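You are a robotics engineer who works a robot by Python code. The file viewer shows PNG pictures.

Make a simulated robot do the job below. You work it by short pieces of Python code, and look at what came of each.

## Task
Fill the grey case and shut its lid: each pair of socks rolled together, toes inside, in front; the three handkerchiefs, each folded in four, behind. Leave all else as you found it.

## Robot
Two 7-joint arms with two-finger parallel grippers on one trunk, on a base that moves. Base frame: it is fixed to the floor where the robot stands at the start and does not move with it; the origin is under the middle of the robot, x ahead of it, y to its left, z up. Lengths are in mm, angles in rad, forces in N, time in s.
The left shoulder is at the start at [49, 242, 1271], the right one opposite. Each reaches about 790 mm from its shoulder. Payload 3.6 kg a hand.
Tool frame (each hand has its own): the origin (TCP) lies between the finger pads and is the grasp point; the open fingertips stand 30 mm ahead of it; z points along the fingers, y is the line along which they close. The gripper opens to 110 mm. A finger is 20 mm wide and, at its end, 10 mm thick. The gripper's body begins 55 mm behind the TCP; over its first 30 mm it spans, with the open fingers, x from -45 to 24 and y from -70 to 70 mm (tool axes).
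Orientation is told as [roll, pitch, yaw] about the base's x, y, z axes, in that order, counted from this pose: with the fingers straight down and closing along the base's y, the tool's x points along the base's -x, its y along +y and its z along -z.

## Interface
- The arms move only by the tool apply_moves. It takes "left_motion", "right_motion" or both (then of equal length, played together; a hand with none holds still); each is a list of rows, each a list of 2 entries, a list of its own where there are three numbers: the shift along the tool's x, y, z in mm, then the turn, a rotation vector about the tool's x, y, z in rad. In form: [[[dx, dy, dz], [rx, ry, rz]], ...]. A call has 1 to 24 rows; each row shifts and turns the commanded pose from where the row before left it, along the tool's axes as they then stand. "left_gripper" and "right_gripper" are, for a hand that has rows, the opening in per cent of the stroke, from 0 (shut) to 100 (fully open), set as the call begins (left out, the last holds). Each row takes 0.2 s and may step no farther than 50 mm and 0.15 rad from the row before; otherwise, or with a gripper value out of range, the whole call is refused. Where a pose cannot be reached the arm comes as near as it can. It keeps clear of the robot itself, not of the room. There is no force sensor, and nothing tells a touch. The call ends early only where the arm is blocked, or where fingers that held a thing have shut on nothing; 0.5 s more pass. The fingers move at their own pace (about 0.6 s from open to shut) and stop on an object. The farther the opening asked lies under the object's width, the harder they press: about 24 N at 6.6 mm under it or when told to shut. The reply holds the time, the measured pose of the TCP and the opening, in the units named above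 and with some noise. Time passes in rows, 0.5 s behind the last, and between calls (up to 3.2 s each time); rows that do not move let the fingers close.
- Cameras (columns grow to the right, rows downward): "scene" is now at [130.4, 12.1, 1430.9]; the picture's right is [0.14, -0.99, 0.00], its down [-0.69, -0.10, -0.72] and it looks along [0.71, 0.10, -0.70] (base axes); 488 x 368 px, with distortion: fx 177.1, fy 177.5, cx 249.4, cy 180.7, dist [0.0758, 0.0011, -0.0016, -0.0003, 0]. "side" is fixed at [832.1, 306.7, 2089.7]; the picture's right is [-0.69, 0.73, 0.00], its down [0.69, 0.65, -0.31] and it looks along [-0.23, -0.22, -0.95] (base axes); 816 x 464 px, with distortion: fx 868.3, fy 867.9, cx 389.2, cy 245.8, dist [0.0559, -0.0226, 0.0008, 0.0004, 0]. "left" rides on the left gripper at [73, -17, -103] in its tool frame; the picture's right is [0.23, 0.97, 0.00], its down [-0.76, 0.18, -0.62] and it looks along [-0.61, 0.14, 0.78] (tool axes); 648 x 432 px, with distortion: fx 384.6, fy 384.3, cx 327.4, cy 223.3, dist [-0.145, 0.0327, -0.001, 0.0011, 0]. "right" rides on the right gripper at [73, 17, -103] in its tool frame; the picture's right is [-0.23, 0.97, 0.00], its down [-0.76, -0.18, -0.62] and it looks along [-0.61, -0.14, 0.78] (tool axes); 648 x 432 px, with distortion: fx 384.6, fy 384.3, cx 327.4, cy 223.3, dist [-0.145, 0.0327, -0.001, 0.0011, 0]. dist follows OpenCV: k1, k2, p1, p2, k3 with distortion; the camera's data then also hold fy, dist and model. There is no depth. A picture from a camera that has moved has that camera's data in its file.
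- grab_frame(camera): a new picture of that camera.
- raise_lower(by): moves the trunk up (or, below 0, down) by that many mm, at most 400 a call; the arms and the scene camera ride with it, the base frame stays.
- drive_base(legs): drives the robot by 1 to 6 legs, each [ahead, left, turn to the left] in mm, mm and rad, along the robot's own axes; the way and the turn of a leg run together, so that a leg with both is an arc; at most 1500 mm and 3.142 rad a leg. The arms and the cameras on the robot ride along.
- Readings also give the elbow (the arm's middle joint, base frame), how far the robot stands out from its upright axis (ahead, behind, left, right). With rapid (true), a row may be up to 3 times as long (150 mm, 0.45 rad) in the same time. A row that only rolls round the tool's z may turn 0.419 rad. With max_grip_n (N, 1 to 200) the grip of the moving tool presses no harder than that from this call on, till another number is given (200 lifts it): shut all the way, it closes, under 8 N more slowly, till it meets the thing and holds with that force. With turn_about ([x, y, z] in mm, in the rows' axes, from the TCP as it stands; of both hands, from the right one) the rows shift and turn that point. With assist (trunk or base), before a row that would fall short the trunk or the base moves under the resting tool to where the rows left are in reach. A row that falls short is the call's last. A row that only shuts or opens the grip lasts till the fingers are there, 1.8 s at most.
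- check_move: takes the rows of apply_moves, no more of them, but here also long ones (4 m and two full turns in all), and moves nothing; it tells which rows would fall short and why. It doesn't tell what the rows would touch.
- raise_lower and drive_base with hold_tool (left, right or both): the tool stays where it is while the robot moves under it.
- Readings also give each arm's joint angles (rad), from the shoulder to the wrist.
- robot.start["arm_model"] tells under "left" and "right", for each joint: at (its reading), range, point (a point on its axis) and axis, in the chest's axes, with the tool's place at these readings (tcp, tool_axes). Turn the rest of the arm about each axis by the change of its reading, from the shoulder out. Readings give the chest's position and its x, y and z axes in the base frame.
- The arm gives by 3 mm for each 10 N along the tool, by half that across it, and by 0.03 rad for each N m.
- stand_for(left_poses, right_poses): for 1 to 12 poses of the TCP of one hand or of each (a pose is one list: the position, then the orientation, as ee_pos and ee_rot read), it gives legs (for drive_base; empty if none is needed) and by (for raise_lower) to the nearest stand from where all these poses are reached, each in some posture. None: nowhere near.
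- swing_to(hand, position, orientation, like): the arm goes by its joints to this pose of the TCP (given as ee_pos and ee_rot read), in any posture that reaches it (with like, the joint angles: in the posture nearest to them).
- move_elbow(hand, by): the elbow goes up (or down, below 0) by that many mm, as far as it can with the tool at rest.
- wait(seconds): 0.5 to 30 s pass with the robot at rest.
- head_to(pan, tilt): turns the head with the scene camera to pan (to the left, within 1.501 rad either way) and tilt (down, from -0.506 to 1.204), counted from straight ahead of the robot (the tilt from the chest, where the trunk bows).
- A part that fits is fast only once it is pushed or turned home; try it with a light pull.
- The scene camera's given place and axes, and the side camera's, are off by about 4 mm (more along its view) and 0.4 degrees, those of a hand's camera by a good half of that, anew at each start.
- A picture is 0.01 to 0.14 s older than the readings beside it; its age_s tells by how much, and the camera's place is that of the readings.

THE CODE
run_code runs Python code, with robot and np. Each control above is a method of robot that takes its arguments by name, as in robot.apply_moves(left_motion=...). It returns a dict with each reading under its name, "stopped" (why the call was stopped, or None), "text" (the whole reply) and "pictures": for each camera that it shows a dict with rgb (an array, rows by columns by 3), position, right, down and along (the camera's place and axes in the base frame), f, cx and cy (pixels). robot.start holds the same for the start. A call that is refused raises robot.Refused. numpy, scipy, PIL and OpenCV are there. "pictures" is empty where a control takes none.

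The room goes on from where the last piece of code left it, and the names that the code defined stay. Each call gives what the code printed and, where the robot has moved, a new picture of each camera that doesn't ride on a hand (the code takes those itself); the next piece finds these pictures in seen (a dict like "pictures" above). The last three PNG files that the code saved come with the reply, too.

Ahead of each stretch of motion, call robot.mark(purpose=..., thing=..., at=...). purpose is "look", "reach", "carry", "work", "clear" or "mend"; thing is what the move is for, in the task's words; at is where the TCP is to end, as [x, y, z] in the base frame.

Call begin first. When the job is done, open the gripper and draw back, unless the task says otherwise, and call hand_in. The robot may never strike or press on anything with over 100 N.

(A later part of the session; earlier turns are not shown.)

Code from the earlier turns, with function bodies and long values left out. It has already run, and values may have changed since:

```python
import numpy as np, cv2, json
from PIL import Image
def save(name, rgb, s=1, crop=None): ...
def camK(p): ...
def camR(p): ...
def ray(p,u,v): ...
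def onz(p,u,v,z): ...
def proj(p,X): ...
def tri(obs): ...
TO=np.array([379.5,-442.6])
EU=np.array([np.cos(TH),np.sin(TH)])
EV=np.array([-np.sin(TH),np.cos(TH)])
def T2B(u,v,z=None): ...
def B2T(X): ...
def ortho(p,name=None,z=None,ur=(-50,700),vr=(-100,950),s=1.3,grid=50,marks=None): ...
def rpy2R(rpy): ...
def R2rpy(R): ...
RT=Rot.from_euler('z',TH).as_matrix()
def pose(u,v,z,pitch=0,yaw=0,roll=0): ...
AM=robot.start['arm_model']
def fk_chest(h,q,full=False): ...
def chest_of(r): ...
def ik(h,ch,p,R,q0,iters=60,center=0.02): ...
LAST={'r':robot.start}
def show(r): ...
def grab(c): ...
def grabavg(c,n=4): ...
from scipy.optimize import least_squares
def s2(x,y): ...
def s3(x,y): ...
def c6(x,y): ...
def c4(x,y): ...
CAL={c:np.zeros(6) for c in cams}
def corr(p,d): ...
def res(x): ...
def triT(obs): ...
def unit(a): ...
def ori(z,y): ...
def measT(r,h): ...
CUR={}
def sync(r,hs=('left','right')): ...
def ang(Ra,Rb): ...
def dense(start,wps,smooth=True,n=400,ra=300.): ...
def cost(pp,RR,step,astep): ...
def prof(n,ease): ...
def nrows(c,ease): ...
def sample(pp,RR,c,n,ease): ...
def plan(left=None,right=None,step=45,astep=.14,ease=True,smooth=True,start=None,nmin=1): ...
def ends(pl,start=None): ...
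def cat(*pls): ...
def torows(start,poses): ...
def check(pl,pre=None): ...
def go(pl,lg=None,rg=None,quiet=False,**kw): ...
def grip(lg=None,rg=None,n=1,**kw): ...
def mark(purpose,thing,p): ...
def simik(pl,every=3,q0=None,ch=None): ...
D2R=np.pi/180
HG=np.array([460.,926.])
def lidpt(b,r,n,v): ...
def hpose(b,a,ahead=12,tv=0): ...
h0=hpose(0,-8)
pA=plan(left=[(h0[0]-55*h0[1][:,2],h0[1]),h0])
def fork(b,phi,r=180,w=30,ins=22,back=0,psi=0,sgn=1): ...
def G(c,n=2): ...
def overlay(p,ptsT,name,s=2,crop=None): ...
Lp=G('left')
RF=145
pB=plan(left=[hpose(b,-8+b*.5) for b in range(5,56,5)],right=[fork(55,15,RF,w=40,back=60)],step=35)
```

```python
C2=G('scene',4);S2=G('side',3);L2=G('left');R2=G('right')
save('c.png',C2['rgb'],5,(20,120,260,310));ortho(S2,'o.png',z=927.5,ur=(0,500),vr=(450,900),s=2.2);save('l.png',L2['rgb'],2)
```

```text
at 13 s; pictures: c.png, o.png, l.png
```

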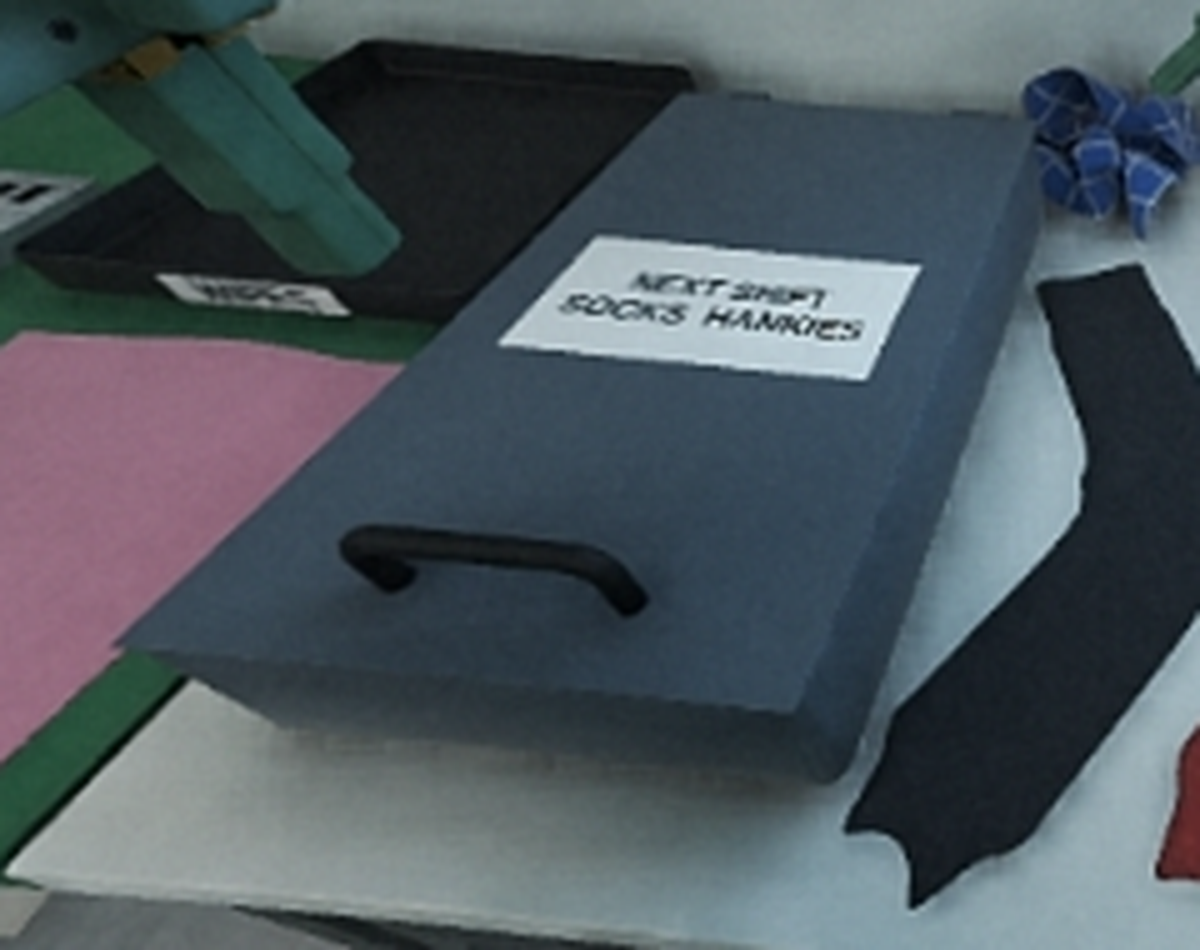

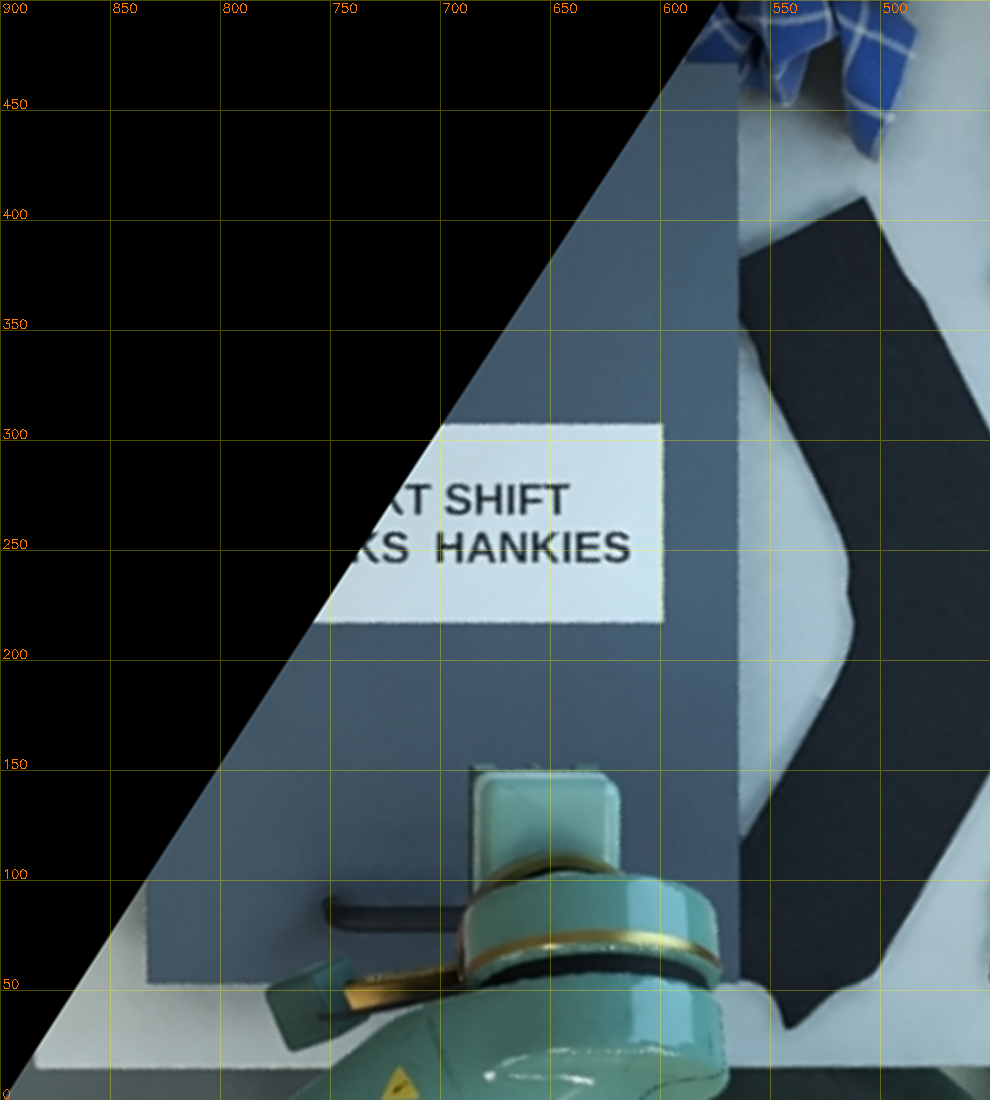

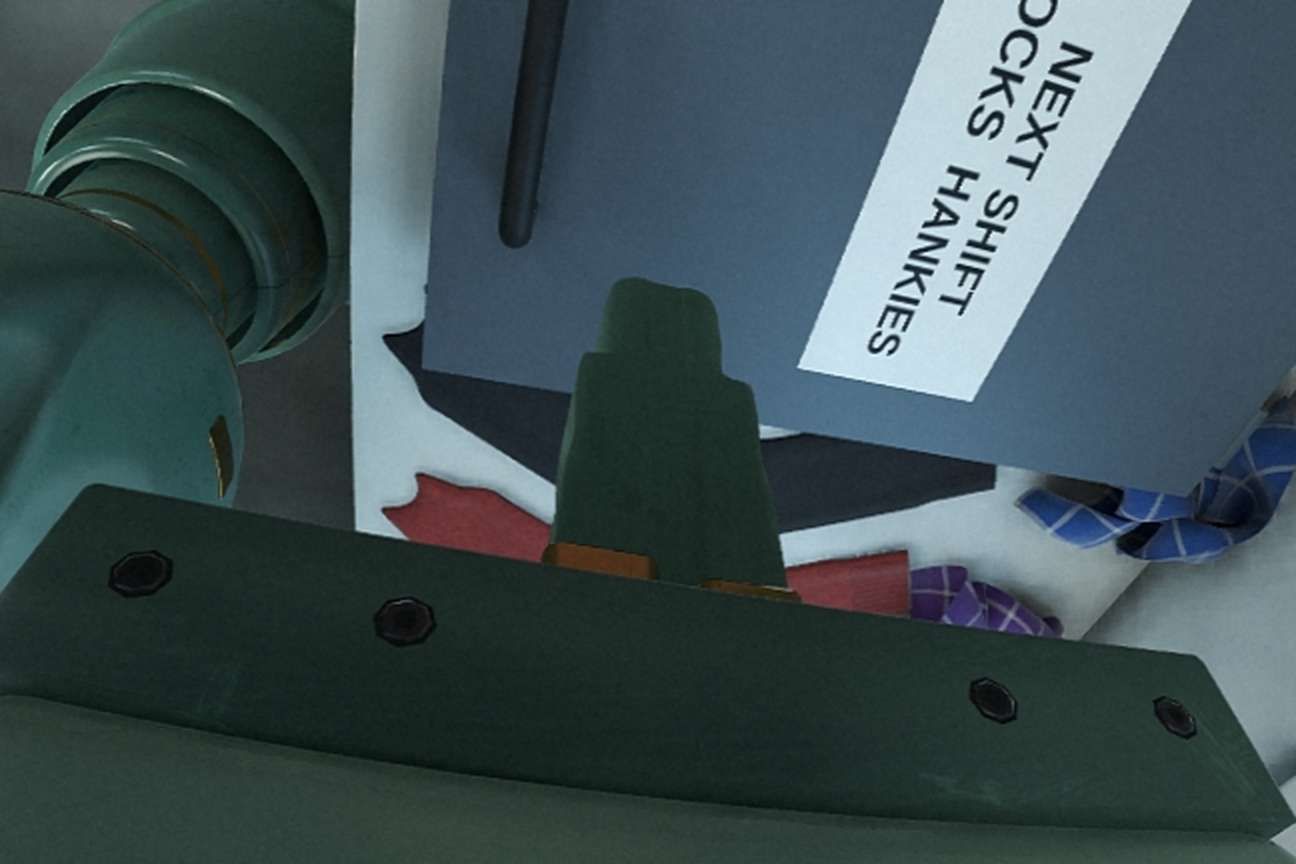

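```python
save('r.png',R2['rgb'],2)
```

```text
at 13 s; pictures: r.png
```

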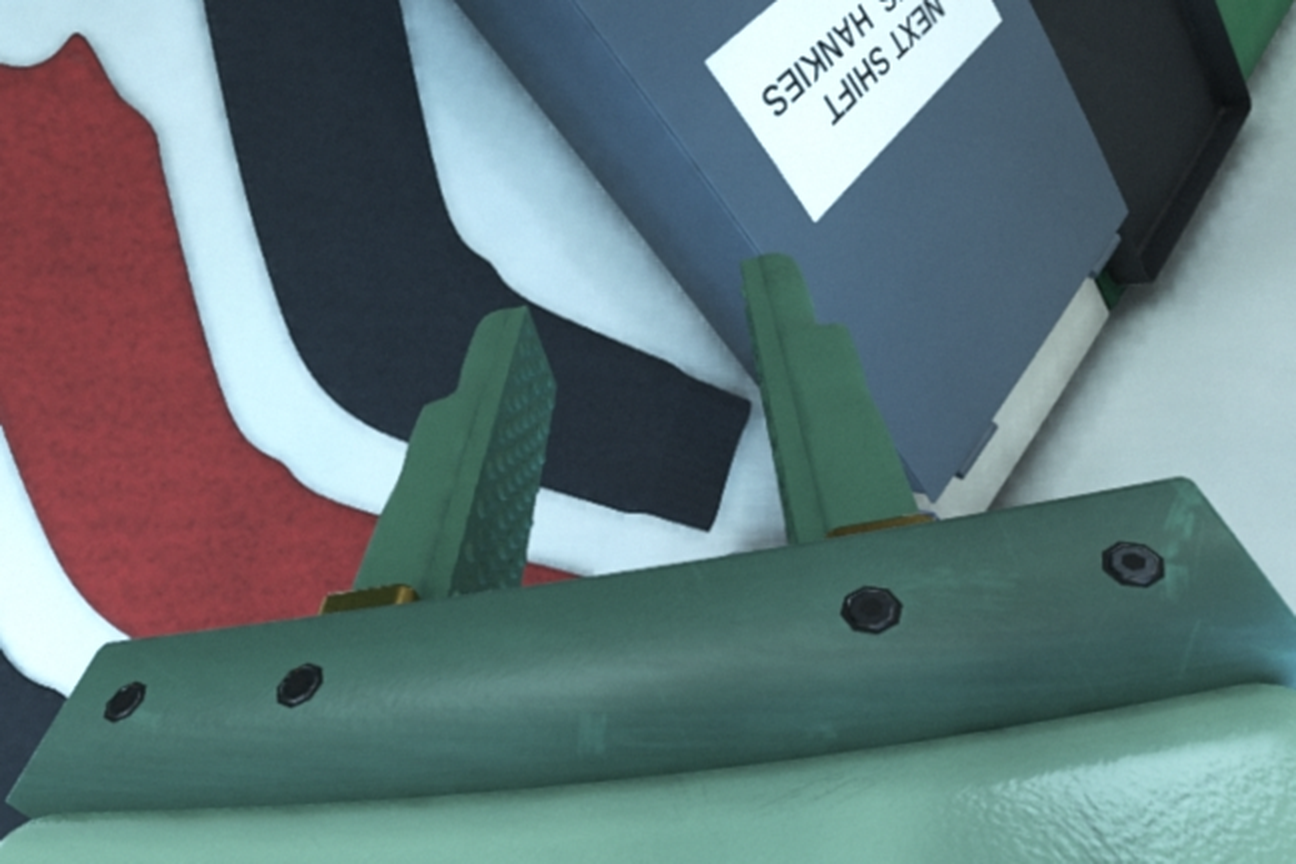

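```python
def line_tri(obs):
    # bar parallel to v: find (u,z)
    def f(x):
        out=[]
        for p,px in obs:
            o,r=ray(p,*px);a=T2B(x[0],0,x[1]);b=T2B(x[0],1,x[1])-a;n=unit(np.cross(r,b));out.append((a-o)@n)
        return out
    s=least_squares(f,[88,960]);return s.x.round(1),np.round(s.fun,1)
print(line_tri([(L2,s2(531,100)),(L2,s2(521,190)),(C2,(20+470/5-.5,120+547/5-.5)),(S2,proj(S2,T2B(500-918/2.2,720,927.5))[0])]))
HG[:]=[471.,926.]
def hpose(b,a,lam,D=22):
    a*=D2R;l=lam*D2R;z=np.array([np.sin(a)*np.cos(l),-np.sin(l),-np.cos(a)*np.cos(l)]);R=ori(z,[np.cos(a),0,np.sin(a)])
    return (lidpt(b,382,35,699)-(30-D)*z,R)
g0=hpose(0,18,30)
pA=plan(left=[(g0[0]-60*g0[1][:,2],g0[1]),g0])
pB=plan(left=[hpose(b,18-b,30) for b in np.arange(2.5,25.1,2.5)],right=[fork(25,0,200,w=44,back=55,psi=25)],start=ends(pA),step=22)
check(cat(pA,pB));simik(cat(pA,pB),every=4)
pC=plan(right=[fork(25,0,200,w=44,psi=25)],start=ends(pB))
def fk2(b):
    return fork(b,np.interp(b,[25,55,110],[0,15,55]),np.interp(b,[75,100],[200,150]),w=np.interp(b,[60,110],[24,40]),psi=np.interp(b,[25,80],[25,0]))
pD=plan(right=[fk2(b) for b in range(30,106,5)],start=ends(pC,ends(pB)),step=25)
x=cat(pB,pC,pD);x.pop('left');check(x);simik(x,every=3)
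```

```text
(array([ 89.1, 961.1]), array([-0.4, -1.1,  0.3,  1.2]))
check: left hand would fall short: row 14, 15, 16 (row 14: joint 5 at its end (1 is at the shoulder); short by 16.0 mm and 0.035 rad; another posture of the arm reaches the last pose; with assist the robot looks for a place from which the rows are in reach)
l 0 [ 107.  711. 1109.] [-0.03  1.91  0.77  2.23  2.79 -1.99 -0.04] err 0.0 0.0 elb [-106.  928. 1233.]
l 4 [  71.  733. 1017.] [-0.3   1.13  1.01  2.43  2.57 -1.96 -0.35] err 0.0 0.0 elb [-198.  934. 1014.]
l 8 [  92.  703. 1001.] [-0.32  1.31  0.85  2.42  2.43 -1.72 -0.38] err 0.0 0.0 elb [-170.  948. 1057.]
l 12 [ 117.  703. 1080.] [-0.16  1.67  0.77  2.15  2.83 -1.8  -0.29] err 0.0 0.0 elb [-117.  949. 1159.]
l 13 [ 125.  703. 1099.] [-0.16  1.77  0.76  2.06  2.84 -1.83 -0.3 ] err 17.1 0.09 elb [-107.  942. 1186.]
l 14 [ 135.  703. 1117.] [-0.19  1.86  0.79  1.95  2.84 -1.89 -0.29] err 38.0 0.2 elb [ -94.  934. 1209.]
l 15 [ 140.  703. 1126.] [-0.22  1.9   0.82  1.9   2.84 -1.93 -0.27] err 49.0 0.26 elb [ -87.  929. 1218.]
r 0 [ 240.  411. 1100.] [ 1.77  0.43 -1.16  1.6  -1.64  1.59 -2.03] err 0.0 0.0 elb [ 135.   51. 1125.]
r 4 [ 240.  411. 1100.] [ 1.84  0.45 -1.27  1.6  -1.53  1.51 -2.03] err 0.0 0.0 elb [ 132.   45. 1144.]
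r 8 [ 245.  430. 1084.] [ 1.77  0.48 -1.27  1.7  -1.54  1.25 -1.86] err 0.0 0.0 elb [ 129.   36. 1123.]
r 12 [ 258.  477. 1046.] [ 1.6   0.49 -1.35  1.87 -1.91  0.65 -1.28] err 0.0 0.0 elb [ 125.   35. 1071.]
r 15 [ 266.  507. 1022.] [ 1.25  0.36 -1.16  1.89 -2.5   0.62 -1.  ] err 0.0 0.0 elb [105.  71. 975.]
check: every row is in reach
r 0 [ 242.  418. 1094.] [ 1.72  0.43 -1.14  1.64 -1.66  1.52 -1.96] err 0.0 0.0 elb [ 134.   49. 1113.]
r 3 [ 251.  454. 1065.] [ 1.6   0.47 -1.19  1.81 -1.75  1.03 -1.63] err 0.0 0.0 elb [ 127.   38. 1076.]
r 6 [ 261.  489. 1036.] [ 1.47  0.45 -1.28  1.89 -2.16  0.62 -1.13] err 0.0 0.0 elb [ 121.   46. 1035.]
r 9 [ 276.  532. 1017.] [ 1.22  0.26 -1.13  1.79 -2.5   0.64 -1.08] err 0.0 0.0 elb [108. 100. 965.]
r 12 [ 305.  557. 1043.] [ 1.32  0.18 -1.13  1.59 -2.17  0.52 -1.1 ] err 0.0 0.0 elb [124. 127. 989.]
r 15 [ 355.  558. 1091.] [ 1.43  0.12 -1.13  1.36 -1.63  0.38 -1.12] err 0.0 0.0 elb [ 138.  143. 1022.]
r 18 [ 415.  561. 1116.] [ 1.54  0.04 -1.23  1.14 -1.71  0.12 -0.49] err 0.0 0.0 elb [ 147.  170. 1054.]
r 21 [ 473.  567. 1086.] [ 1.49 -0.18 -0.97  0.85 -2.48  0.37  0.12] err 0.0 0.0 elb [ 135.  234. 1045.]
r 23 [ 495.  572. 1075.] [ 1.68 -0.26 -1.29  0.59 -2.38  0.37  0.48] err 0.0 0.0 elb [ 135.  262. 1096.]
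at 13 s; pictures: scene, side
```

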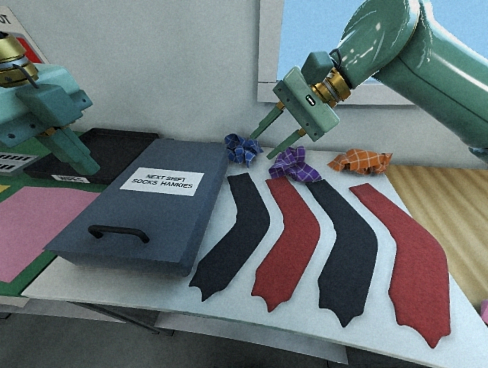

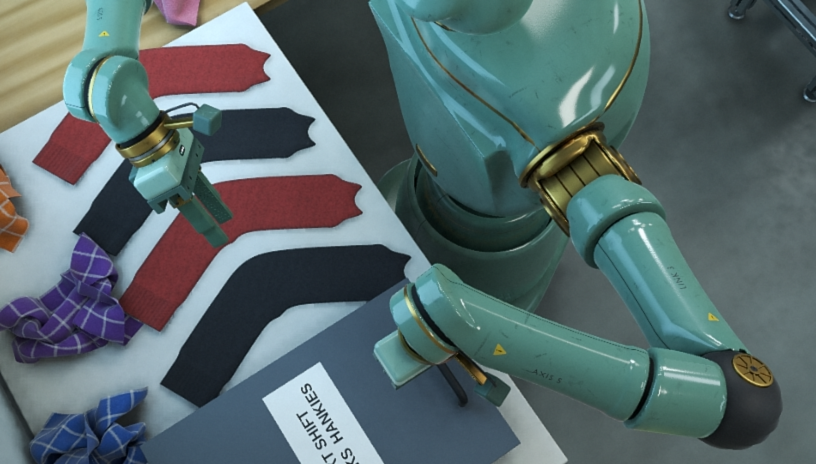

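```python
for a0,lam,bm in((18,30,20),(12,20,20),(12,20,25),(20,22,25),(8,12,20),(25,35,22),(30,40,25),(40,45,30)):
    g0=hpose(0,a0,lam)
    pA=plan(left=[(g0[0]-60*g0[1][:,2],g0[1]),g0])
    pB=plan(left=[hpose(b,a0-b,lam) for b in np.linspace(2.5,bm,9)],start=ends(pA),step=22)
    print(a0,lam,bm,len(pA['left']),len(pB['left']),end=' ');check(cat(pA,pB))
```

```text
18 30 20 7 8 check: left hand would fall short: row 14, 15 (row 14: joint 5 at its end (1 is at the shoulder); short by 4.0 mm and 0.017 rad; another posture of the arm reaches the last pose; with assist the robot looks for a place from which the rows are in reach)
12 20 20 5 8 check: left hand would fall short: row 12, 13 (row 12: joint 5 at its end (1 is at the shoulder); short by 13.0 mm and 0.035 rad; another posture of the arm reaches the last pose; with assist the robot looks for a place from which the rows are in reach)
12 20 25 5 9 check: left hand would fall short: row 11, 12, 13, 14 (row 11: joint 5 at its end (1 is at the shoulder); short by 4.0 mm and 0.017 rad; another posture of the arm reaches the last pose; with assist the robot looks for a place from which the rows are in reach)
20 22 25 6 9 check: left hand would fall short: row 4, 5, 6, 12, 13, 14, 15 (row 4: joint 4 at its end (1 is at the shoulder); short by 11.0 mm and 0.052 rad; another posture of the arm reaches the last pose; with assist the robot looks for a place from which the rows are in reach)
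8 12 20 5 8 check: left hand would fall short: row 12, 13 (row 12: joint 5 at its end (1 is at the shoulder); short by 19.0 mm and 0.052 rad; another posture of the arm reaches the last pose; with assist the robot looks for a place from which the rows are in reach)
25 35 22 8 8 check: left hand would fall short: row 16 (row 16: joint 5 at its end (1 is at the shoulder); short by 9.0 mm and 0.017 rad; another posture of the arm reaches the last pose; with assist the robot looks for a place from which the rows are in reach)
30 40 25 9 9 check: left hand would fall short: row 17, 18 (row 17: joint 5 at its end (1 is at the shoulder); short by 9.0 mm and 0.017 rad; another posture of the arm reaches the last pose; with assist the robot looks for a place from which the rows are in reach)
40 45 30 10 11 check: left hand would fall short: row 20, 21 (row 20: joint 5 at its end (1 is at the shoulder); short by 7.0 mm and 0.017 rad; another posture of the arm reaches the last pose; with assist the robot looks for a place from which the rows are in reach)
at 13 s; pictures: scene, side
```

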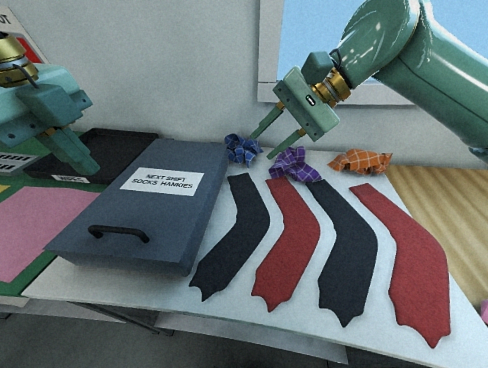

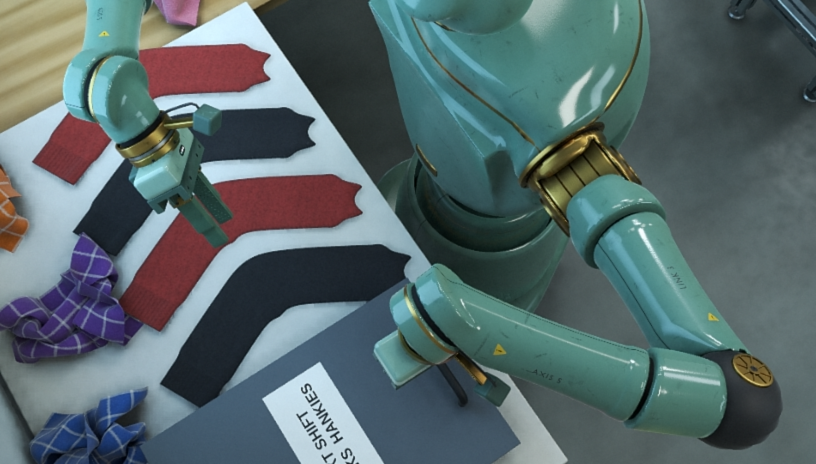

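```python
SKIP=('joints allow a turn',)
_src=None
def go(pl,lg=None,rg=None,quiet=False,**kw):
    n=len(next(iter(pl.values())));nch=int(np.ceil(n/24));sz=int(np.ceil(n/nch))
    for i in range(0,n,sz):
        a=dict(kw)
        for h in pl:a[h+'_motion']=torows(CUR[h],pl[h][i:i+sz])
        if lg is not None:a['left_gripper']=float(np.clip(lg/1.1,0,100))
        if rg is not None:a['right_gripper']=float(np.clip(rg/1.1,0,100))
        r=robot.apply_moves(**a);LAST['r']=r
        for h in pl:CUR[h]=pl[h][i:i+sz][-1]
        extra=[l for l in r['text'].split('\n') if l.strip() and 'joints allow a turn' not in l and not l.startswith(('time_s','left_ee','right_ee','left_op','right_op','left_j','right_j','left_el','right_el','trunk travel','robot x','stands out','chest ','head pan'))]
        bad=r['stopped'] or any('out of reach' in l or 'short' in l for l in extra)
        if extra:print('>>',extra)
        if bad:
            show(r);sync(r,list(pl));raise RuntimeError('stopped: %s'%r['stopped'])
    if not quiet:show(r)
    for h in pl:
        m=measT(r,h);e=m[0]-CUR[h][0]
        if np.linalg.norm(e)>2 or ang(m[1],CUR[h][1])>.02:print('  dev',h,e.round(1),round(ang(m[1],CUR[h][1]),3))
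    return r
g0=hpose(0,18,30,21)
pA=plan(left=[(g0[0]-60*g0[1][:,2],g0[1]),g0],step=35)
mark('mend','handle of the lid',g0[0])
go(pA,lg=36,max_grip_n=200)
La=G('left');overlay(La,[(89,v,961) for v in (680,699,720,740)],'l.png',1.5)
grip(lg=0)
Lb=G('left');save('lb.png',Lb['rgb'],1.5)
```

```text
t=14.5 stopped=None
l: T[ 86.6 703.3 968.3] z[ 0.27 -0.5  -0.82] y[ 0.95 -0.    0.31] open 36.0 q[-0.02  0.96  0.62  2.49  2.38 -2.06 -0.26] elb[-169.9  907.2  953. ]
r: T[ 239.7  411.2 1100. ] z[-0.13  0.67 -0.73] y[0.42 0.71 0.57] open 40.1 q[ 1.74  0.41 -1.11  1.61 -1.69  1.64 -2.03] elb[ 136.4   54.5 1116.8]
t=15.0 stopped=None
l: T[ 86.3 703.3 969. ] z[ 0.27 -0.5  -0.82] y[ 0.95 -0.    0.31] open 11.8 q[-0.02  0.97  0.62  2.49  2.38 -2.06 -0.25] elb[-170.   907.3  954.1]
r: T[ 239.8  411.  1099.7] z[-0.13  0.67 -0.73] y[0.42 0.71 0.57] open 40.1 q[ 1.74  0.41 -1.11  1.61 -1.69  1.64 -2.03] elb[ 136.4   54.5 1116.8]
at 15 s; pictures: scene, side, l.png, lb.png
```

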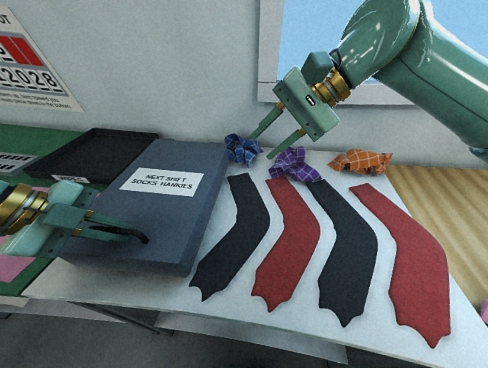

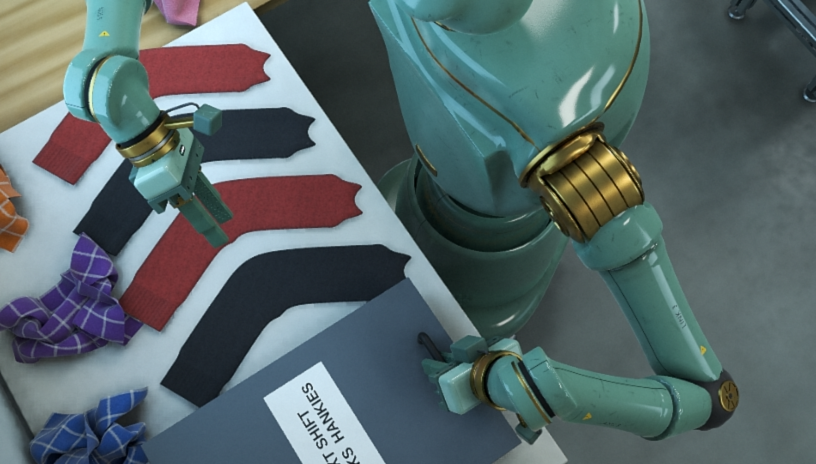

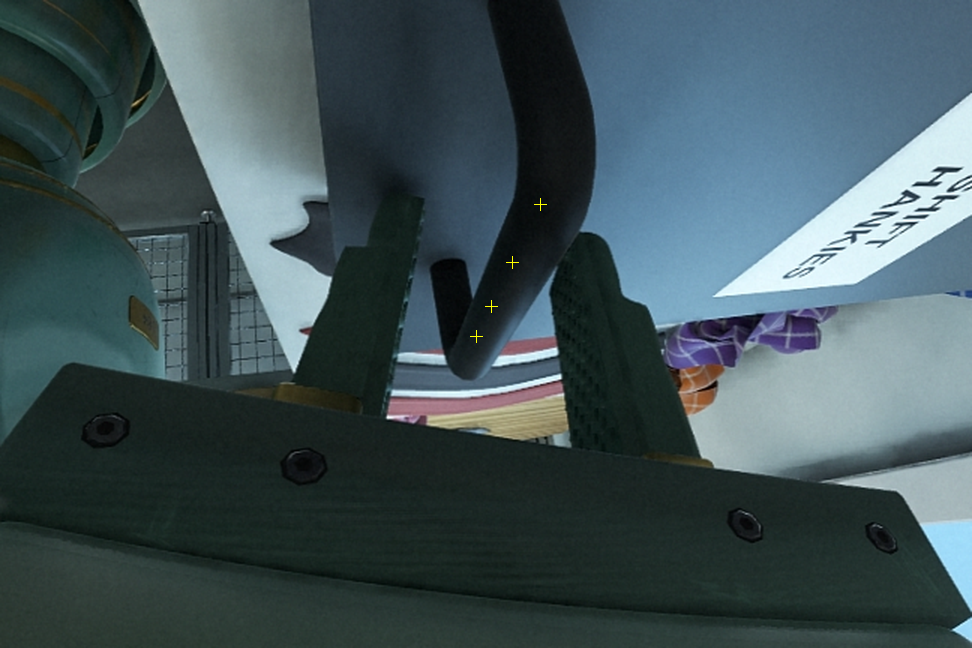

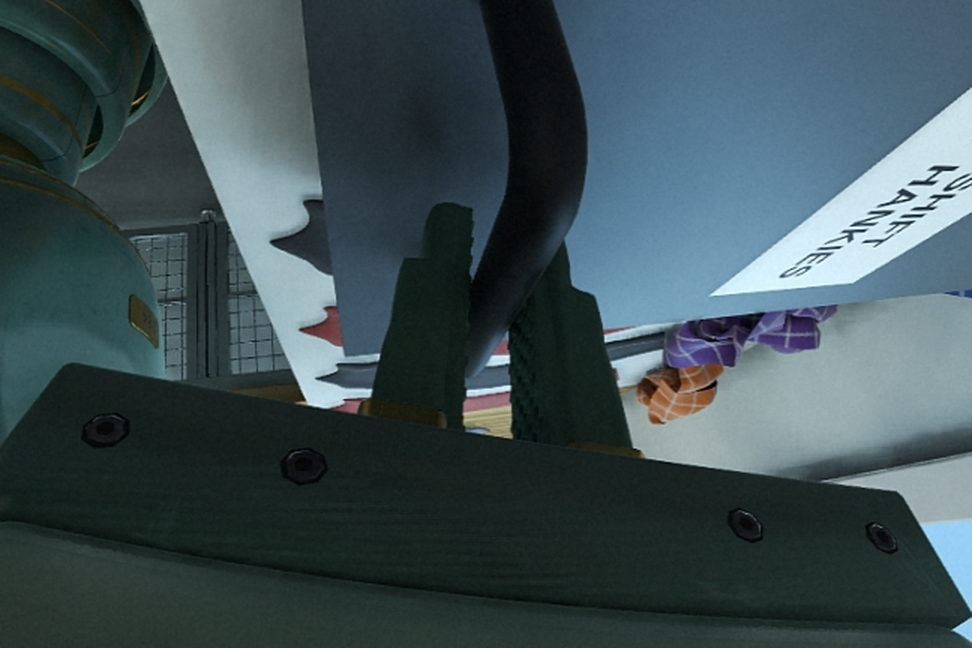

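```python
pB=plan(left=[hpose(b,18-b,30,21) for b in np.linspace(2,17,8)],right=[fork(17,0,205,w=36,back=50,psi=30)],step=22)
print(len(pB['left']));t=check(pB)
if 'every row' in t:
    mark('work','lid of the grey case',pB['left'][-1][0])
    go(pB,rg=36)
    Lb=G('left');save('lb.png',Lb['rgb'],1.5)
    Rp=G('right');overlay(Rp,[lidpt(17,r,1.5,564) for r in (50,100,150,200,250,300)],'r.png')
```

```text
8
check: every row is in reach
t=17.1 stopped=None
l: T[ 114.9  703.2 1078.7] z[ 0.01 -0.5  -0.86] y[ 1.   -0.01  0.02] open 11.8 q[ 0.19  1.73  0.38  2.15  2.84 -1.72 -0.4 ] elb[-127.3  946.7 1177.9]
r: T[246.2 513.7 994.3] z[ 0.48  0.87 -0.15] y[0.29 0.   0.96] open 36.1 q[ 0.99  0.27 -1.03  1.97 -2.85  0.76 -1.14] elb[ 67.   97.4 910. ]
at 17 s; pictures: scene, side, lb.png, r.png
```

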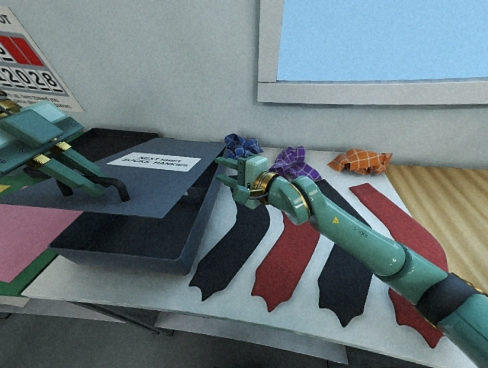

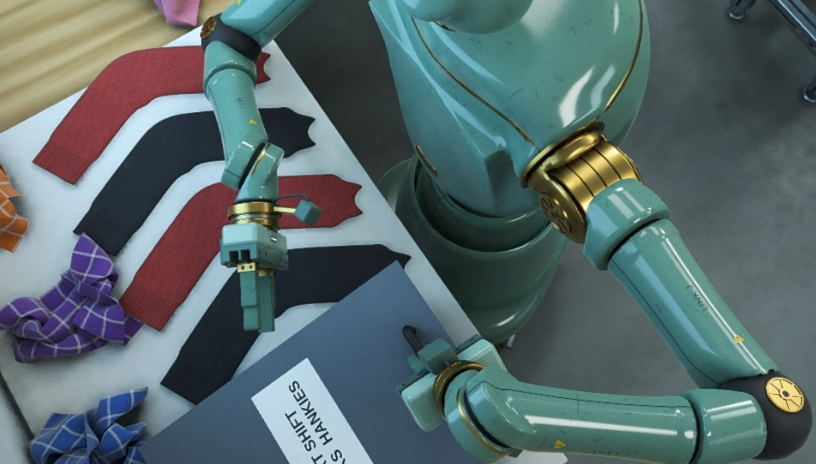

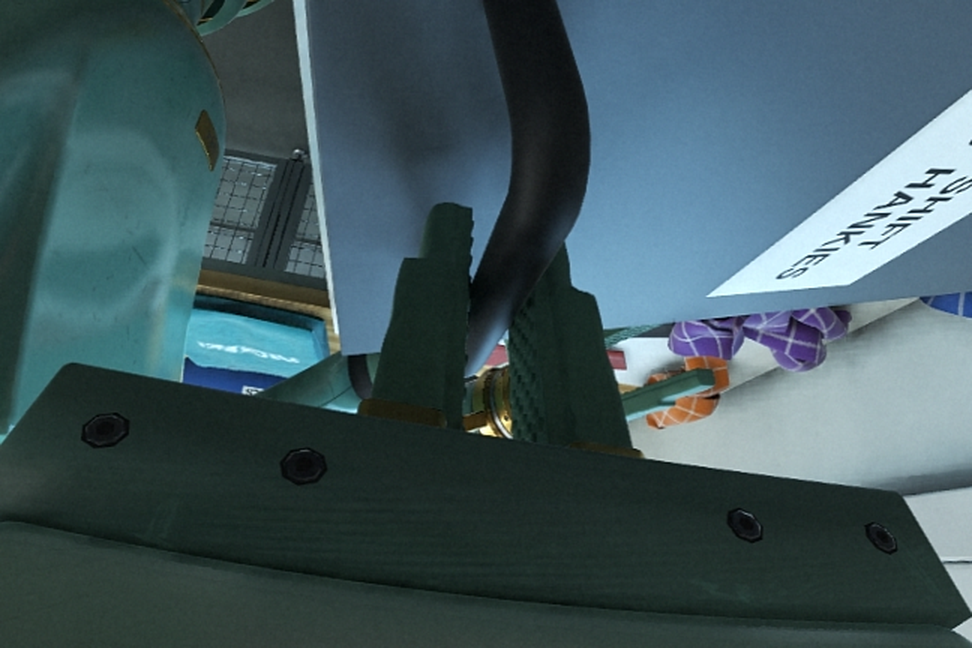

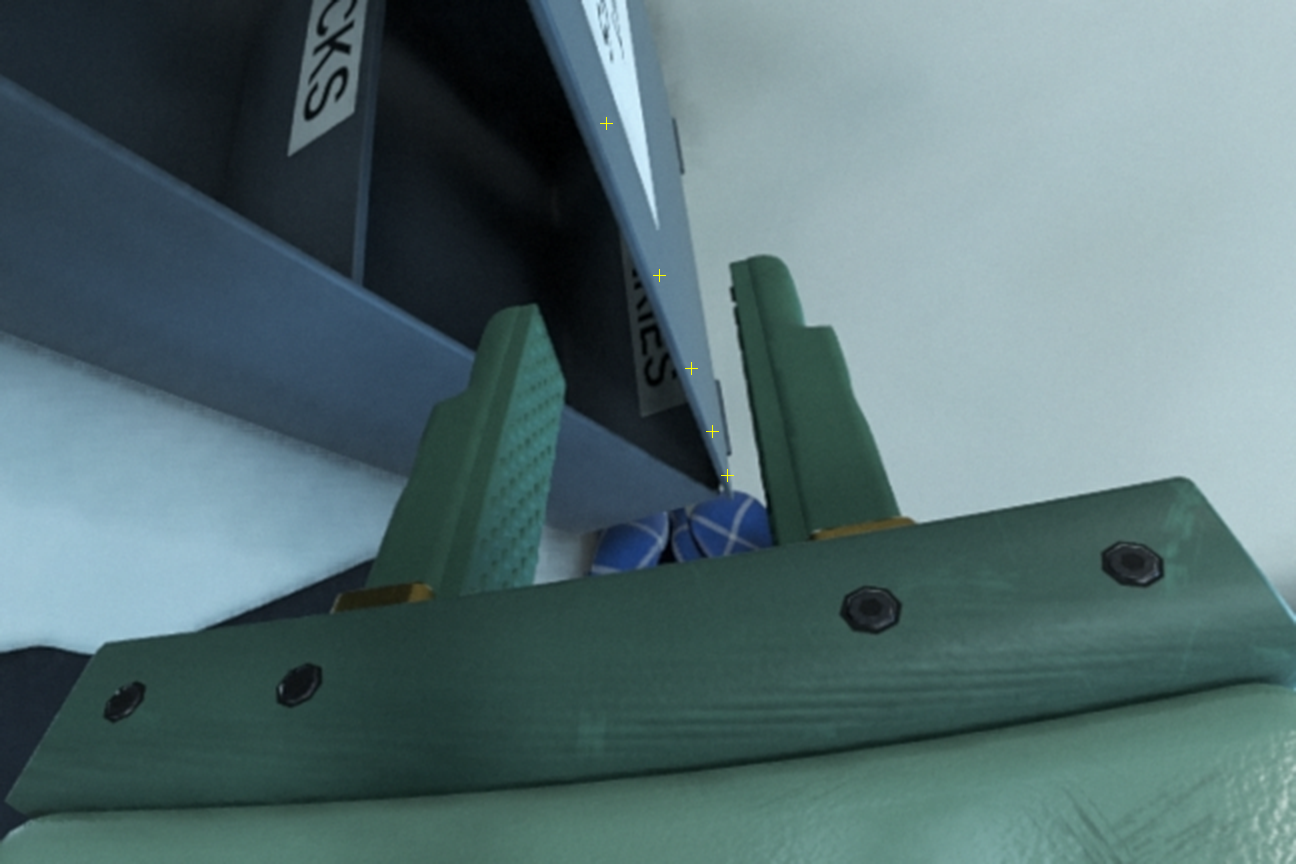

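```python
def family(h,pT,R,ch=None,n=60,seed=0):
    ch=ch or chest_of(LAST['r']);rg=np.array(AM[h]['range']);rs=np.random.RandomState(seed);out=[]
    for i in range(n):
        q0=rg[:,0]+rs.rand(7)*(rg[:,1]-rg[:,0]);q0[:4]=np.array(LAST['r'][h+'_joint angles'])[:4]+rs.randn(4)*.4
        q,e,ea,pts=ik(h,ch,T2B(*pT),RT@R,np.clip(q0,rg[:,0],rg[:,1]),iters=50,center=0)
        if e<1 and ea<.01:out.append((q,B2T(pts[3])))
    return sorted(out,key=lambda a:(a[0][5]>0,a[1][2]))
for ps in (CUR['right'],fork(17,0,205,w=36,psi=30)):
    for q,e in family('right',*ps)[::2]:print(q.round(2),e.round())
    print()
```

```text
[ 0.48 -0.33 -0.42  1.96  0.96 -1.34  1.63] [-58. 270. 844.]
[ 0.46 -0.38 -0.39  1.96  0.96 -1.37  1.59] [-64. 283. 847.]
[ 0.73  0.06 -0.74  1.96  0.87 -0.99  2.01] [ 14. 158. 857.]
[ 0.96  0.25 -0.99  1.97  0.72 -0.79  2.34] [ 60. 104. 901.]
[ 1.15  0.34 -1.2   1.97  0.54 -0.67  2.65] [ 90.  78. 947.]
[ 1.49  0.4  -1.58  1.97  0.15 -0.6  -2.98] [ 126.   62. 1032.]
[ 1.49  0.4  -1.58  1.97  0.15 -0.6  -2.98] [ 126.   62. 1032.]
[ 1.49  0.4  -1.58  1.97  0.15 -0.6  -2.98] [ 126.   62. 1032.]
[ 1.71  0.37 -1.81  1.97 -0.09 -0.63 -2.54] [ 139.   68. 1090.]
[ 1.76  0.36 -1.86  1.97 -0.13 -0.64 -2.45] [ 141.   71. 1102.]
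[ 1.84  0.33 -1.95  1.97 -0.2  -0.68 -2.28] [ 144.   79. 1125.]
[ 1.99  0.26 -2.12  1.96 -0.29 -0.76 -1.99] [ 144.   99. 1167.]
[ 2.25  0.06 -2.4   1.96 -0.34 -0.98 -1.49] [ 130.  158. 1238.]
[ 0.74  0.07 -0.75  1.96 -2.8   0.98 -1.64] [ 16. 156. 858.]
[ 0.77  0.1  -0.79  1.96 -2.79  0.94 -1.57] [ 24. 146. 864.]
[ 0.8   0.12 -0.82  1.96 -2.8   0.92 -1.52] [ 29. 139. 869.]
[ 0.9   0.2  -0.93  1.96 -2.81  0.83 -1.33] [ 49. 116. 888.]
[ 0.98  0.26 -1.02  1.96 -2.84  0.77 -1.17] [ 65. 100. 907.]
[ 1.62  0.39 -1.71  1.96  2.84  0.61  0.1 ] [ 134.   64. 1064.]
[ 1.62  0.39 -1.71  1.96  2.84  0.61  0.1 ] [ 134.   64. 1065.]
[ 1.86  0.33 -1.97  1.96  2.58  0.68  0.54] [ 144.   80. 1129.]
[ 1.93  0.3  -2.04  1.96  2.51  0.72  0.65] [ 144.   89. 1148.]
[ 1.97  0.28 -2.09  1.96  2.47  0.75  0.73] [ 144.   96. 1161.]
[ 2.01  0.25 -2.13  1.96  2.44  0.77  0.78] [ 144.  101. 1171.]

[ 0.61 -0.29 -0.54  1.77  0.88 -1.11  1.66] [-22. 260. 856.]
[ 0.56 -0.38 -0.46  1.77  0.88 -1.18  1.57] [-38. 285. 859.]
[ 0.8  -0.04 -0.79  1.77  0.82 -0.89  1.97] [ 31. 191. 871.]
[ 0.99  0.1  -1.    1.77  0.7  -0.73  2.26] [ 70. 148. 905.]
[ 1.2   0.21 -1.25  1.77  0.5  -0.6   2.65] [105. 119. 955.]
[ 1.5   0.25 -1.58  1.77  0.13 -0.54 -2.98] [ 137.  107. 1031.]
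[ 1.5   0.25 -1.58  1.77  0.13 -0.54 -2.98] [ 137.  107. 1031.]
[ 1.5   0.25 -1.58  1.77  0.13 -0.54 -2.98] [ 137.  107. 1031.]
[ 1.71  0.22 -1.82  1.77 -0.12 -0.58 -2.49] [ 149.  114. 1088.]
[ 1.75  0.21 -1.86  1.77 -0.16 -0.59 -2.41] [ 150.  117. 1098.]
[ 1.81  0.19 -1.93  1.77 -0.22 -0.62 -2.27] [ 152.  123. 1116.]
[ 1.97  0.12 -2.11  1.77 -0.31 -0.71 -1.93] [ 150.  144. 1161.]
[ 2.2  -0.07 -2.38  1.77 -0.35 -0.91 -1.45] [ 133.  197. 1223.]
[ 0.8  -0.05 -0.78  1.77 -2.79  0.89 -1.66] [ 29. 193. 870.]
[ 0.83 -0.02 -0.81  1.77 -2.79  0.87 -1.6 ] [ 36. 185. 874.]
[ 0.86  0.01 -0.86  1.77 -2.79  0.83 -1.52] [ 45. 175. 881.]
[ 0.94  0.07 -0.95  1.77 -2.8   0.77 -1.36] [ 60. 158. 895.]
[ 1.02  0.12 -1.04  1.77 -2.83  0.71 -1.2 ] [ 76. 143. 912.]
[ 1.06  0.14 -1.08  1.77 -2.84  0.68 -1.11] [ 83. 137. 920.]
[ 1.62  0.24 -1.71  1.77  2.84  0.55  0.15] [ 145.  109. 1062.]
[ 1.62  0.24 -1.71  1.77  2.84  0.55  0.15] [ 145.  109. 1062.]
[ 1.85  0.18 -1.97  1.77  2.57  0.63  0.63] [ 152.  127. 1126.]
[ 1.92  0.15 -2.05  1.77  2.51  0.67  0.75] [ 152.  136. 1146.]
[ 1.95  0.13 -2.09  1.77  2.48  0.69  0.81] [ 151.  140. 1154.]
at 17 s; pictures: none, as the robot has not moved
```

```python
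HG[:]=[470.,923.]
def fork(b,phi,r=180,w=30,ins=24,back=0,psi=0,rest=.5,vE=564):
    B=b*D2R;d=np.array([-np.cos(B),0,np.sin(B)]);n=np.array([np.sin(B),0,np.cos(B)]);V=np.array([0,1.,0]);f=phi*D2R
    t=np.cos(f)*V+np.sin(f)*n;c=np.cos(f)*n-np.sin(f)*V
    t=np.cos(psi*D2R)*t-np.sin(psi*D2R)*d
    E=lidpt(b,r,1.5,vE)
    gap=max(0,(w-ins*np.tan(f)-4/np.cos(f)))*rest
    return (E-(30-ins+back)*t-(w/2-gap)*c,ori(t,c))
pC=plan(right=[fork(17,0,205,w=36,psi=27,ins=30,rest=.6),fork(17,0,205,w=36,psi=25,ins=32,rest=.92)],step=30)
p,R=CUR['left']
Rpark=ori([.3,-.4,-.85],[1,0,0])
pL=plan(left=[(p-38*R[:,2]+[-3,0,0],ori([.08,-.5,-.86],[1,0,0])),(np.array([15,745,1115.]),Rpark)],start=ends(pC))
def fk2(b):
    return fork(b,np.interp(b,[30,55,108],[0,15,52]),np.interp(b,[70,100],[205,150]),w=36,psi=np.interp(b,[17,55],[25,0]),ins=np.interp(b,[17,55,100],[32,28,24]),rest=1)
pD=plan(right=[fk2(b) for b in np.linspace(20,95,16)],start=ends(pC),step=28)
print(len(pD['right']));t1=check(cat(pC,pL));t2=check(cat(pC,pD));simik(cat(pC,pD),every=3)
if 'every row' in t1:
    mark('reach','side edge of the lid',pC['right'][-1][0]);go(pC)
    Rp=G('right');save('r.png',Rp['rgb'],1.5)
```

```text
13
check: left hand would fall short: row 8, 9 (row 8: joint 5 at its end (1 is at the shoulder); short by 33.0 mm and 0.052 rad; another posture of the arm reaches the last pose; with assist the robot looks for a place from which the rows are in reach)
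check: every row is in reach
r 0 [252. 526. 991.] [ 0.93  0.19 -0.97  1.91 -2.81  0.78 -1.29] err 0.0 0.0 elb [ 57. 121. 895.]
r 3 [279. 566. 995.] [ 1.03  0.09 -0.99  1.69 -2.57  0.66 -1.43] err 0.0 0.0 elb [ 78. 153. 914.]
r 6 [ 308.  564. 1049.] [ 1.34  0.15 -1.11  1.48 -1.74  0.53 -1.56] err 0.0 0.0 elb [127. 136. 994.]
r 9 [ 352.  561. 1091.] [ 1.3   0.03 -0.93  1.23 -1.26  0.57 -1.84] err 0.0 0.0 elb [125. 170. 988.]
r 12 [ 408.  561. 1115.] [ 1.45  0.01 -1.08  1.12 -1.17  0.24 -1.29] err 0.0 0.0 elb [ 140.  177. 1030.]
r 15 [ 467.  566. 1088.] [ 1.8  -0.07 -1.72  0.87 -0.71 -0.13 -0.66] err 0.0 0.0 elb [ 150.  208. 1119.]
r 16 [ 474.  567. 1082.] [ 1.84 -0.11 -1.82  0.82 -0.53 -0.14 -0.68] err 0.0 0.0 elb [ 147.  220. 1129.]
at 17 s; pictures: scene, side
```

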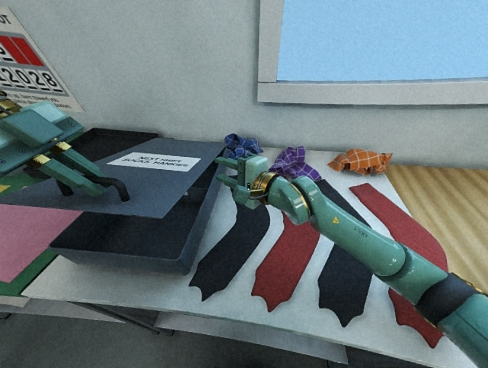

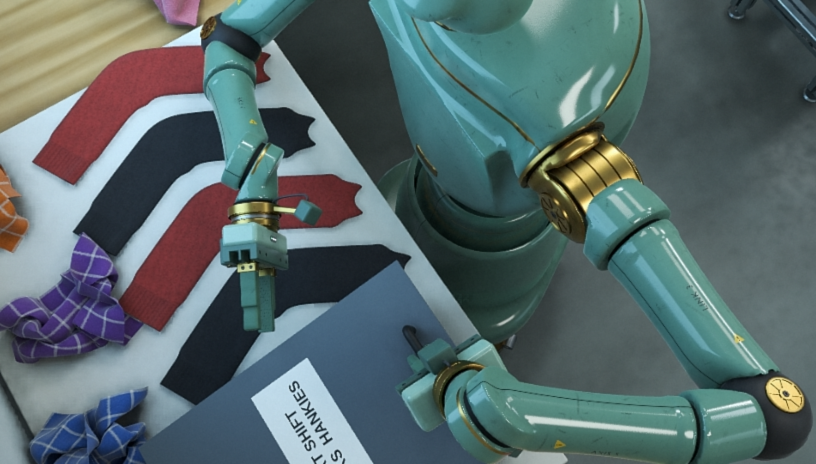

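```python
def simik(pl,every=3,q0=None,ch=None,center=0.0):
    r=LAST['r'];ch=ch or chest_of(r)
    for h in pl:
        q=np.array(q0[h] if q0 else r[h+'_joint angles'])
        for i,(p,R) in enumerate(pl[h]):
            q,e,ea,pts=ik(h,ch,T2B(*p),RT@R,q,iters=25,center=center)
            if i%every==0 or i==len(pl[h])-1 or e>2:print(h[0],i,p.round(),q.round(2),'err',round(e,1),round(ea,2),'elb',B2T(pts[3]).round())
pC=plan(right=[fork(17,0,205,w=36,psi=25,ins=28,rest=.75),fork(17,0,205,w=36,psi=23,ins=32,rest=.95)],step=30)
simik(pC,every=1)
def opose(a,lam):
    a*=D2R;l=lam*D2R;return ori([np.sin(a)*np.cos(l),-np.sin(l),-np.cos(a)*np.cos(l)],[np.cos(a),0,np.sin(a)])
for w in ([(p-38*R[:,2]+[-5,0,0],opose(14,30)),(np.array([40,790,1115.]),opose(35,35))],
          [(p-38*R[:,2]+[-5,0,0],opose(14,30)),(np.array([40,810,1090.]),opose(20,20))],
          [(p-38*R[:,2]+[-5,0,0],opose(14,30)),(np.array([100,830,1100.]),opose(20,10)),(np.array([100,900,1050.]),opose(10,0))]):
    pL=plan(left=w,start=ends(pC));check(pL)
```

```text
r 0 [253. 525. 993.] [ 1.01  0.24 -1.05  1.91 -2.82  0.73 -1.15] err 0.0 0.0 elb [ 71. 107. 912.]
r 1 [263. 543. 991.] [ 1.05  0.2  -1.07  1.82 -2.75  0.66 -1.18] err 0.0 0.0 elb [ 80. 121. 919.]
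r 2 [274. 560. 990.] [ 1.1   0.16 -1.1   1.71 -2.63  0.57 -1.21] err 0.0 0.0 elb [ 90. 132. 931.]
r 3 [279. 566. 996.] [ 1.16  0.16 -1.14  1.67 -2.5   0.5  -1.25] err 0.0 0.0 elb [100. 132. 945.]
check: every row is in reach
check: every row is in reach
check: every row is in reach
at 17 s; pictures: scene, side
```

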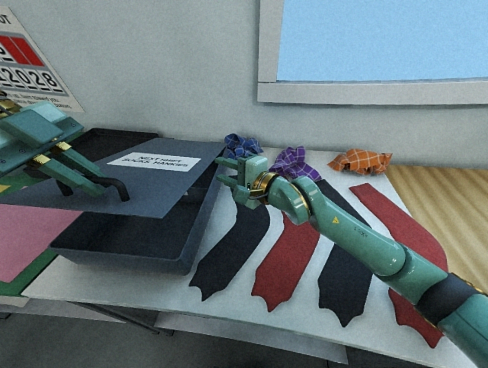

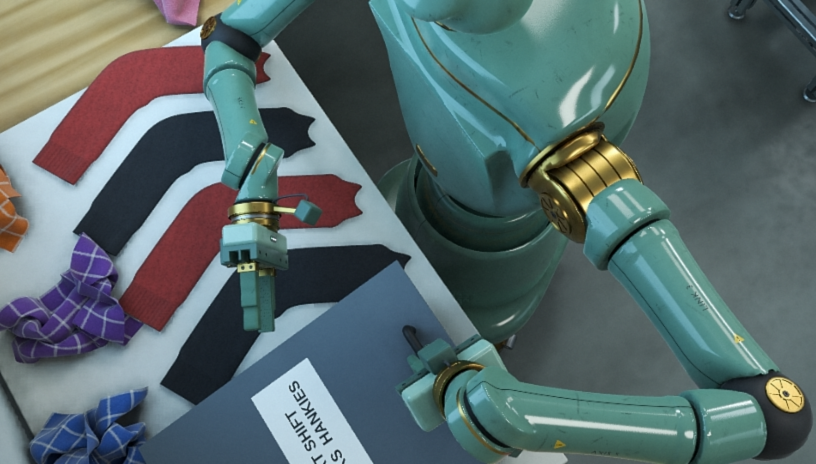

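```python
mark('reach','side edge of the lid',pC['right'][-1][0]);go(pC)
Rp=G('right');save('r.png',Rp['rgb'],1.5)
```

```text
t=18.4 stopped=None
l: T[ 115.2  703.2 1078.4] z[ 0.01 -0.5  -0.87] y[ 1.   -0.01  0.02] open 11.8 q[ 0.19  1.73  0.38  2.15  2.83 -1.72 -0.39] elb[-127.1  946.6 1176.9]
r: T[278.6 565.4 995.2] z[ 0.38  0.92 -0.11] y[ 0.29 -0.    0.96] open 36.1 q[ 1.14  0.16 -1.13  1.67 -2.52  0.51 -1.25] elb[ 98.6 133.  941.9]
at 18 s; pictures: scene, side, r.png
```

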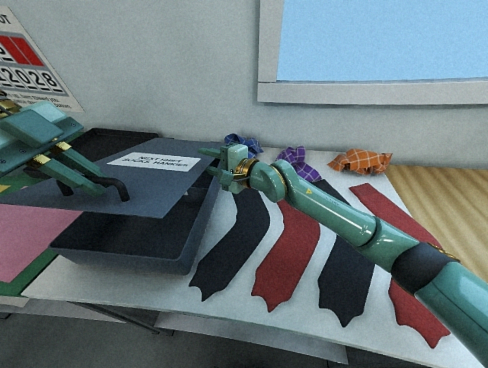

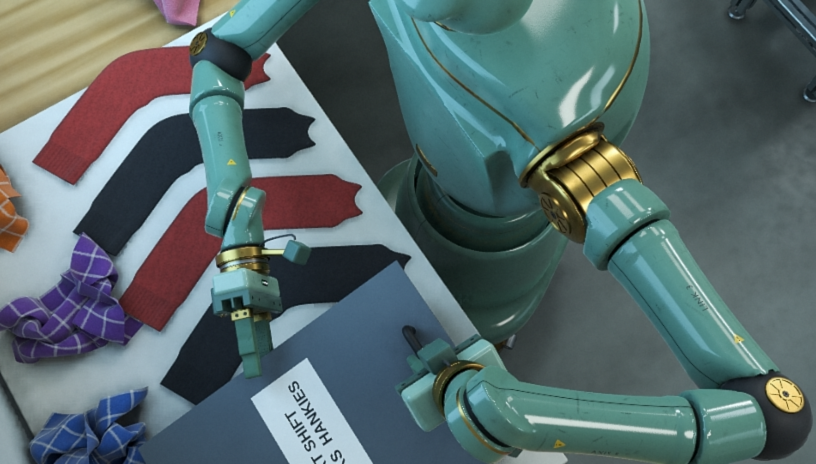

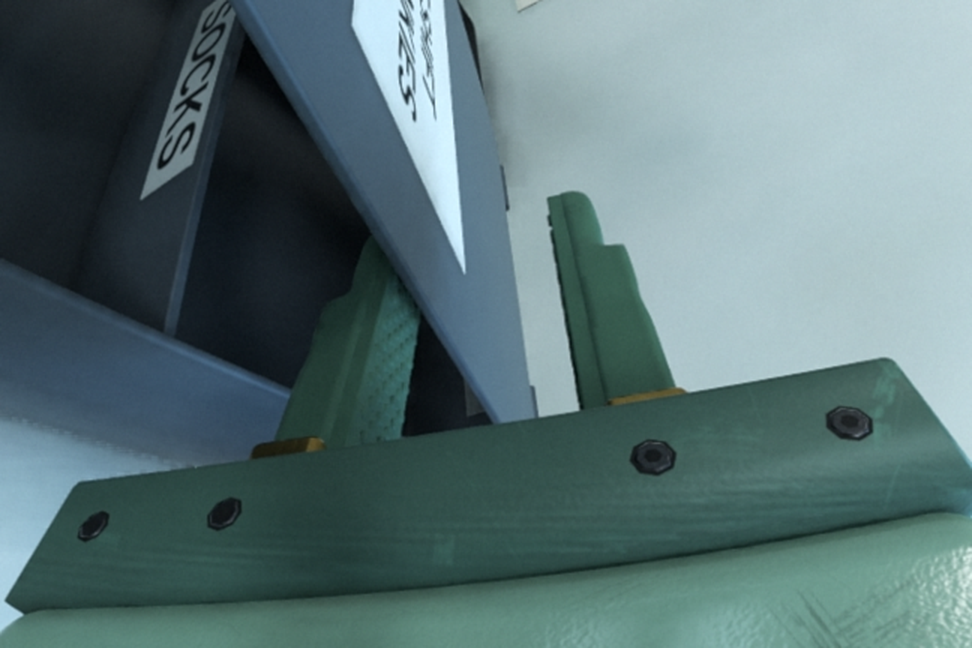

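```python
def ray_plane_T(p,px,P0_,N):
    o,r=ray(p,*px);oT=np.r_[(o[:2]-TO)@EU,(o[:2]-TO)@EV,o[2]];rT=RT.T@r
    return oT+rT*((np.array(P0_)-oT)@N)/(rT@N)
pm,Rm=measT(LAST['r'],'right')
for dy in(0,3,6):
    print(dy,[ (Rm.T@(ray_plane_T(Rp,(x/1.5-.5,y/1.5-.5),pm+(-18+dy)*Rm[:,1],Rm[:,1])-pm)).round() for x,y in((372,238),(420,313))])
# finger tip corners seen earlier with nothing in front
overlay(Rp,[pm+Rm@np.array([x,y,z]) for x in(-10,10) for y in(-18,18) for z in(0,30)],'r.png',3,(180,90,480,320))
```

```text
0 [array([ 23., -18.,  -0.]), array([ -6., -18.,  12.])]
3 [array([ 27., -15.,  -9.]), array([  0., -15.,   3.])]
6 [array([ 31., -12., -18.]), array([  7., -12.,  -7.])]
at 18 s; pictures: r.png
```

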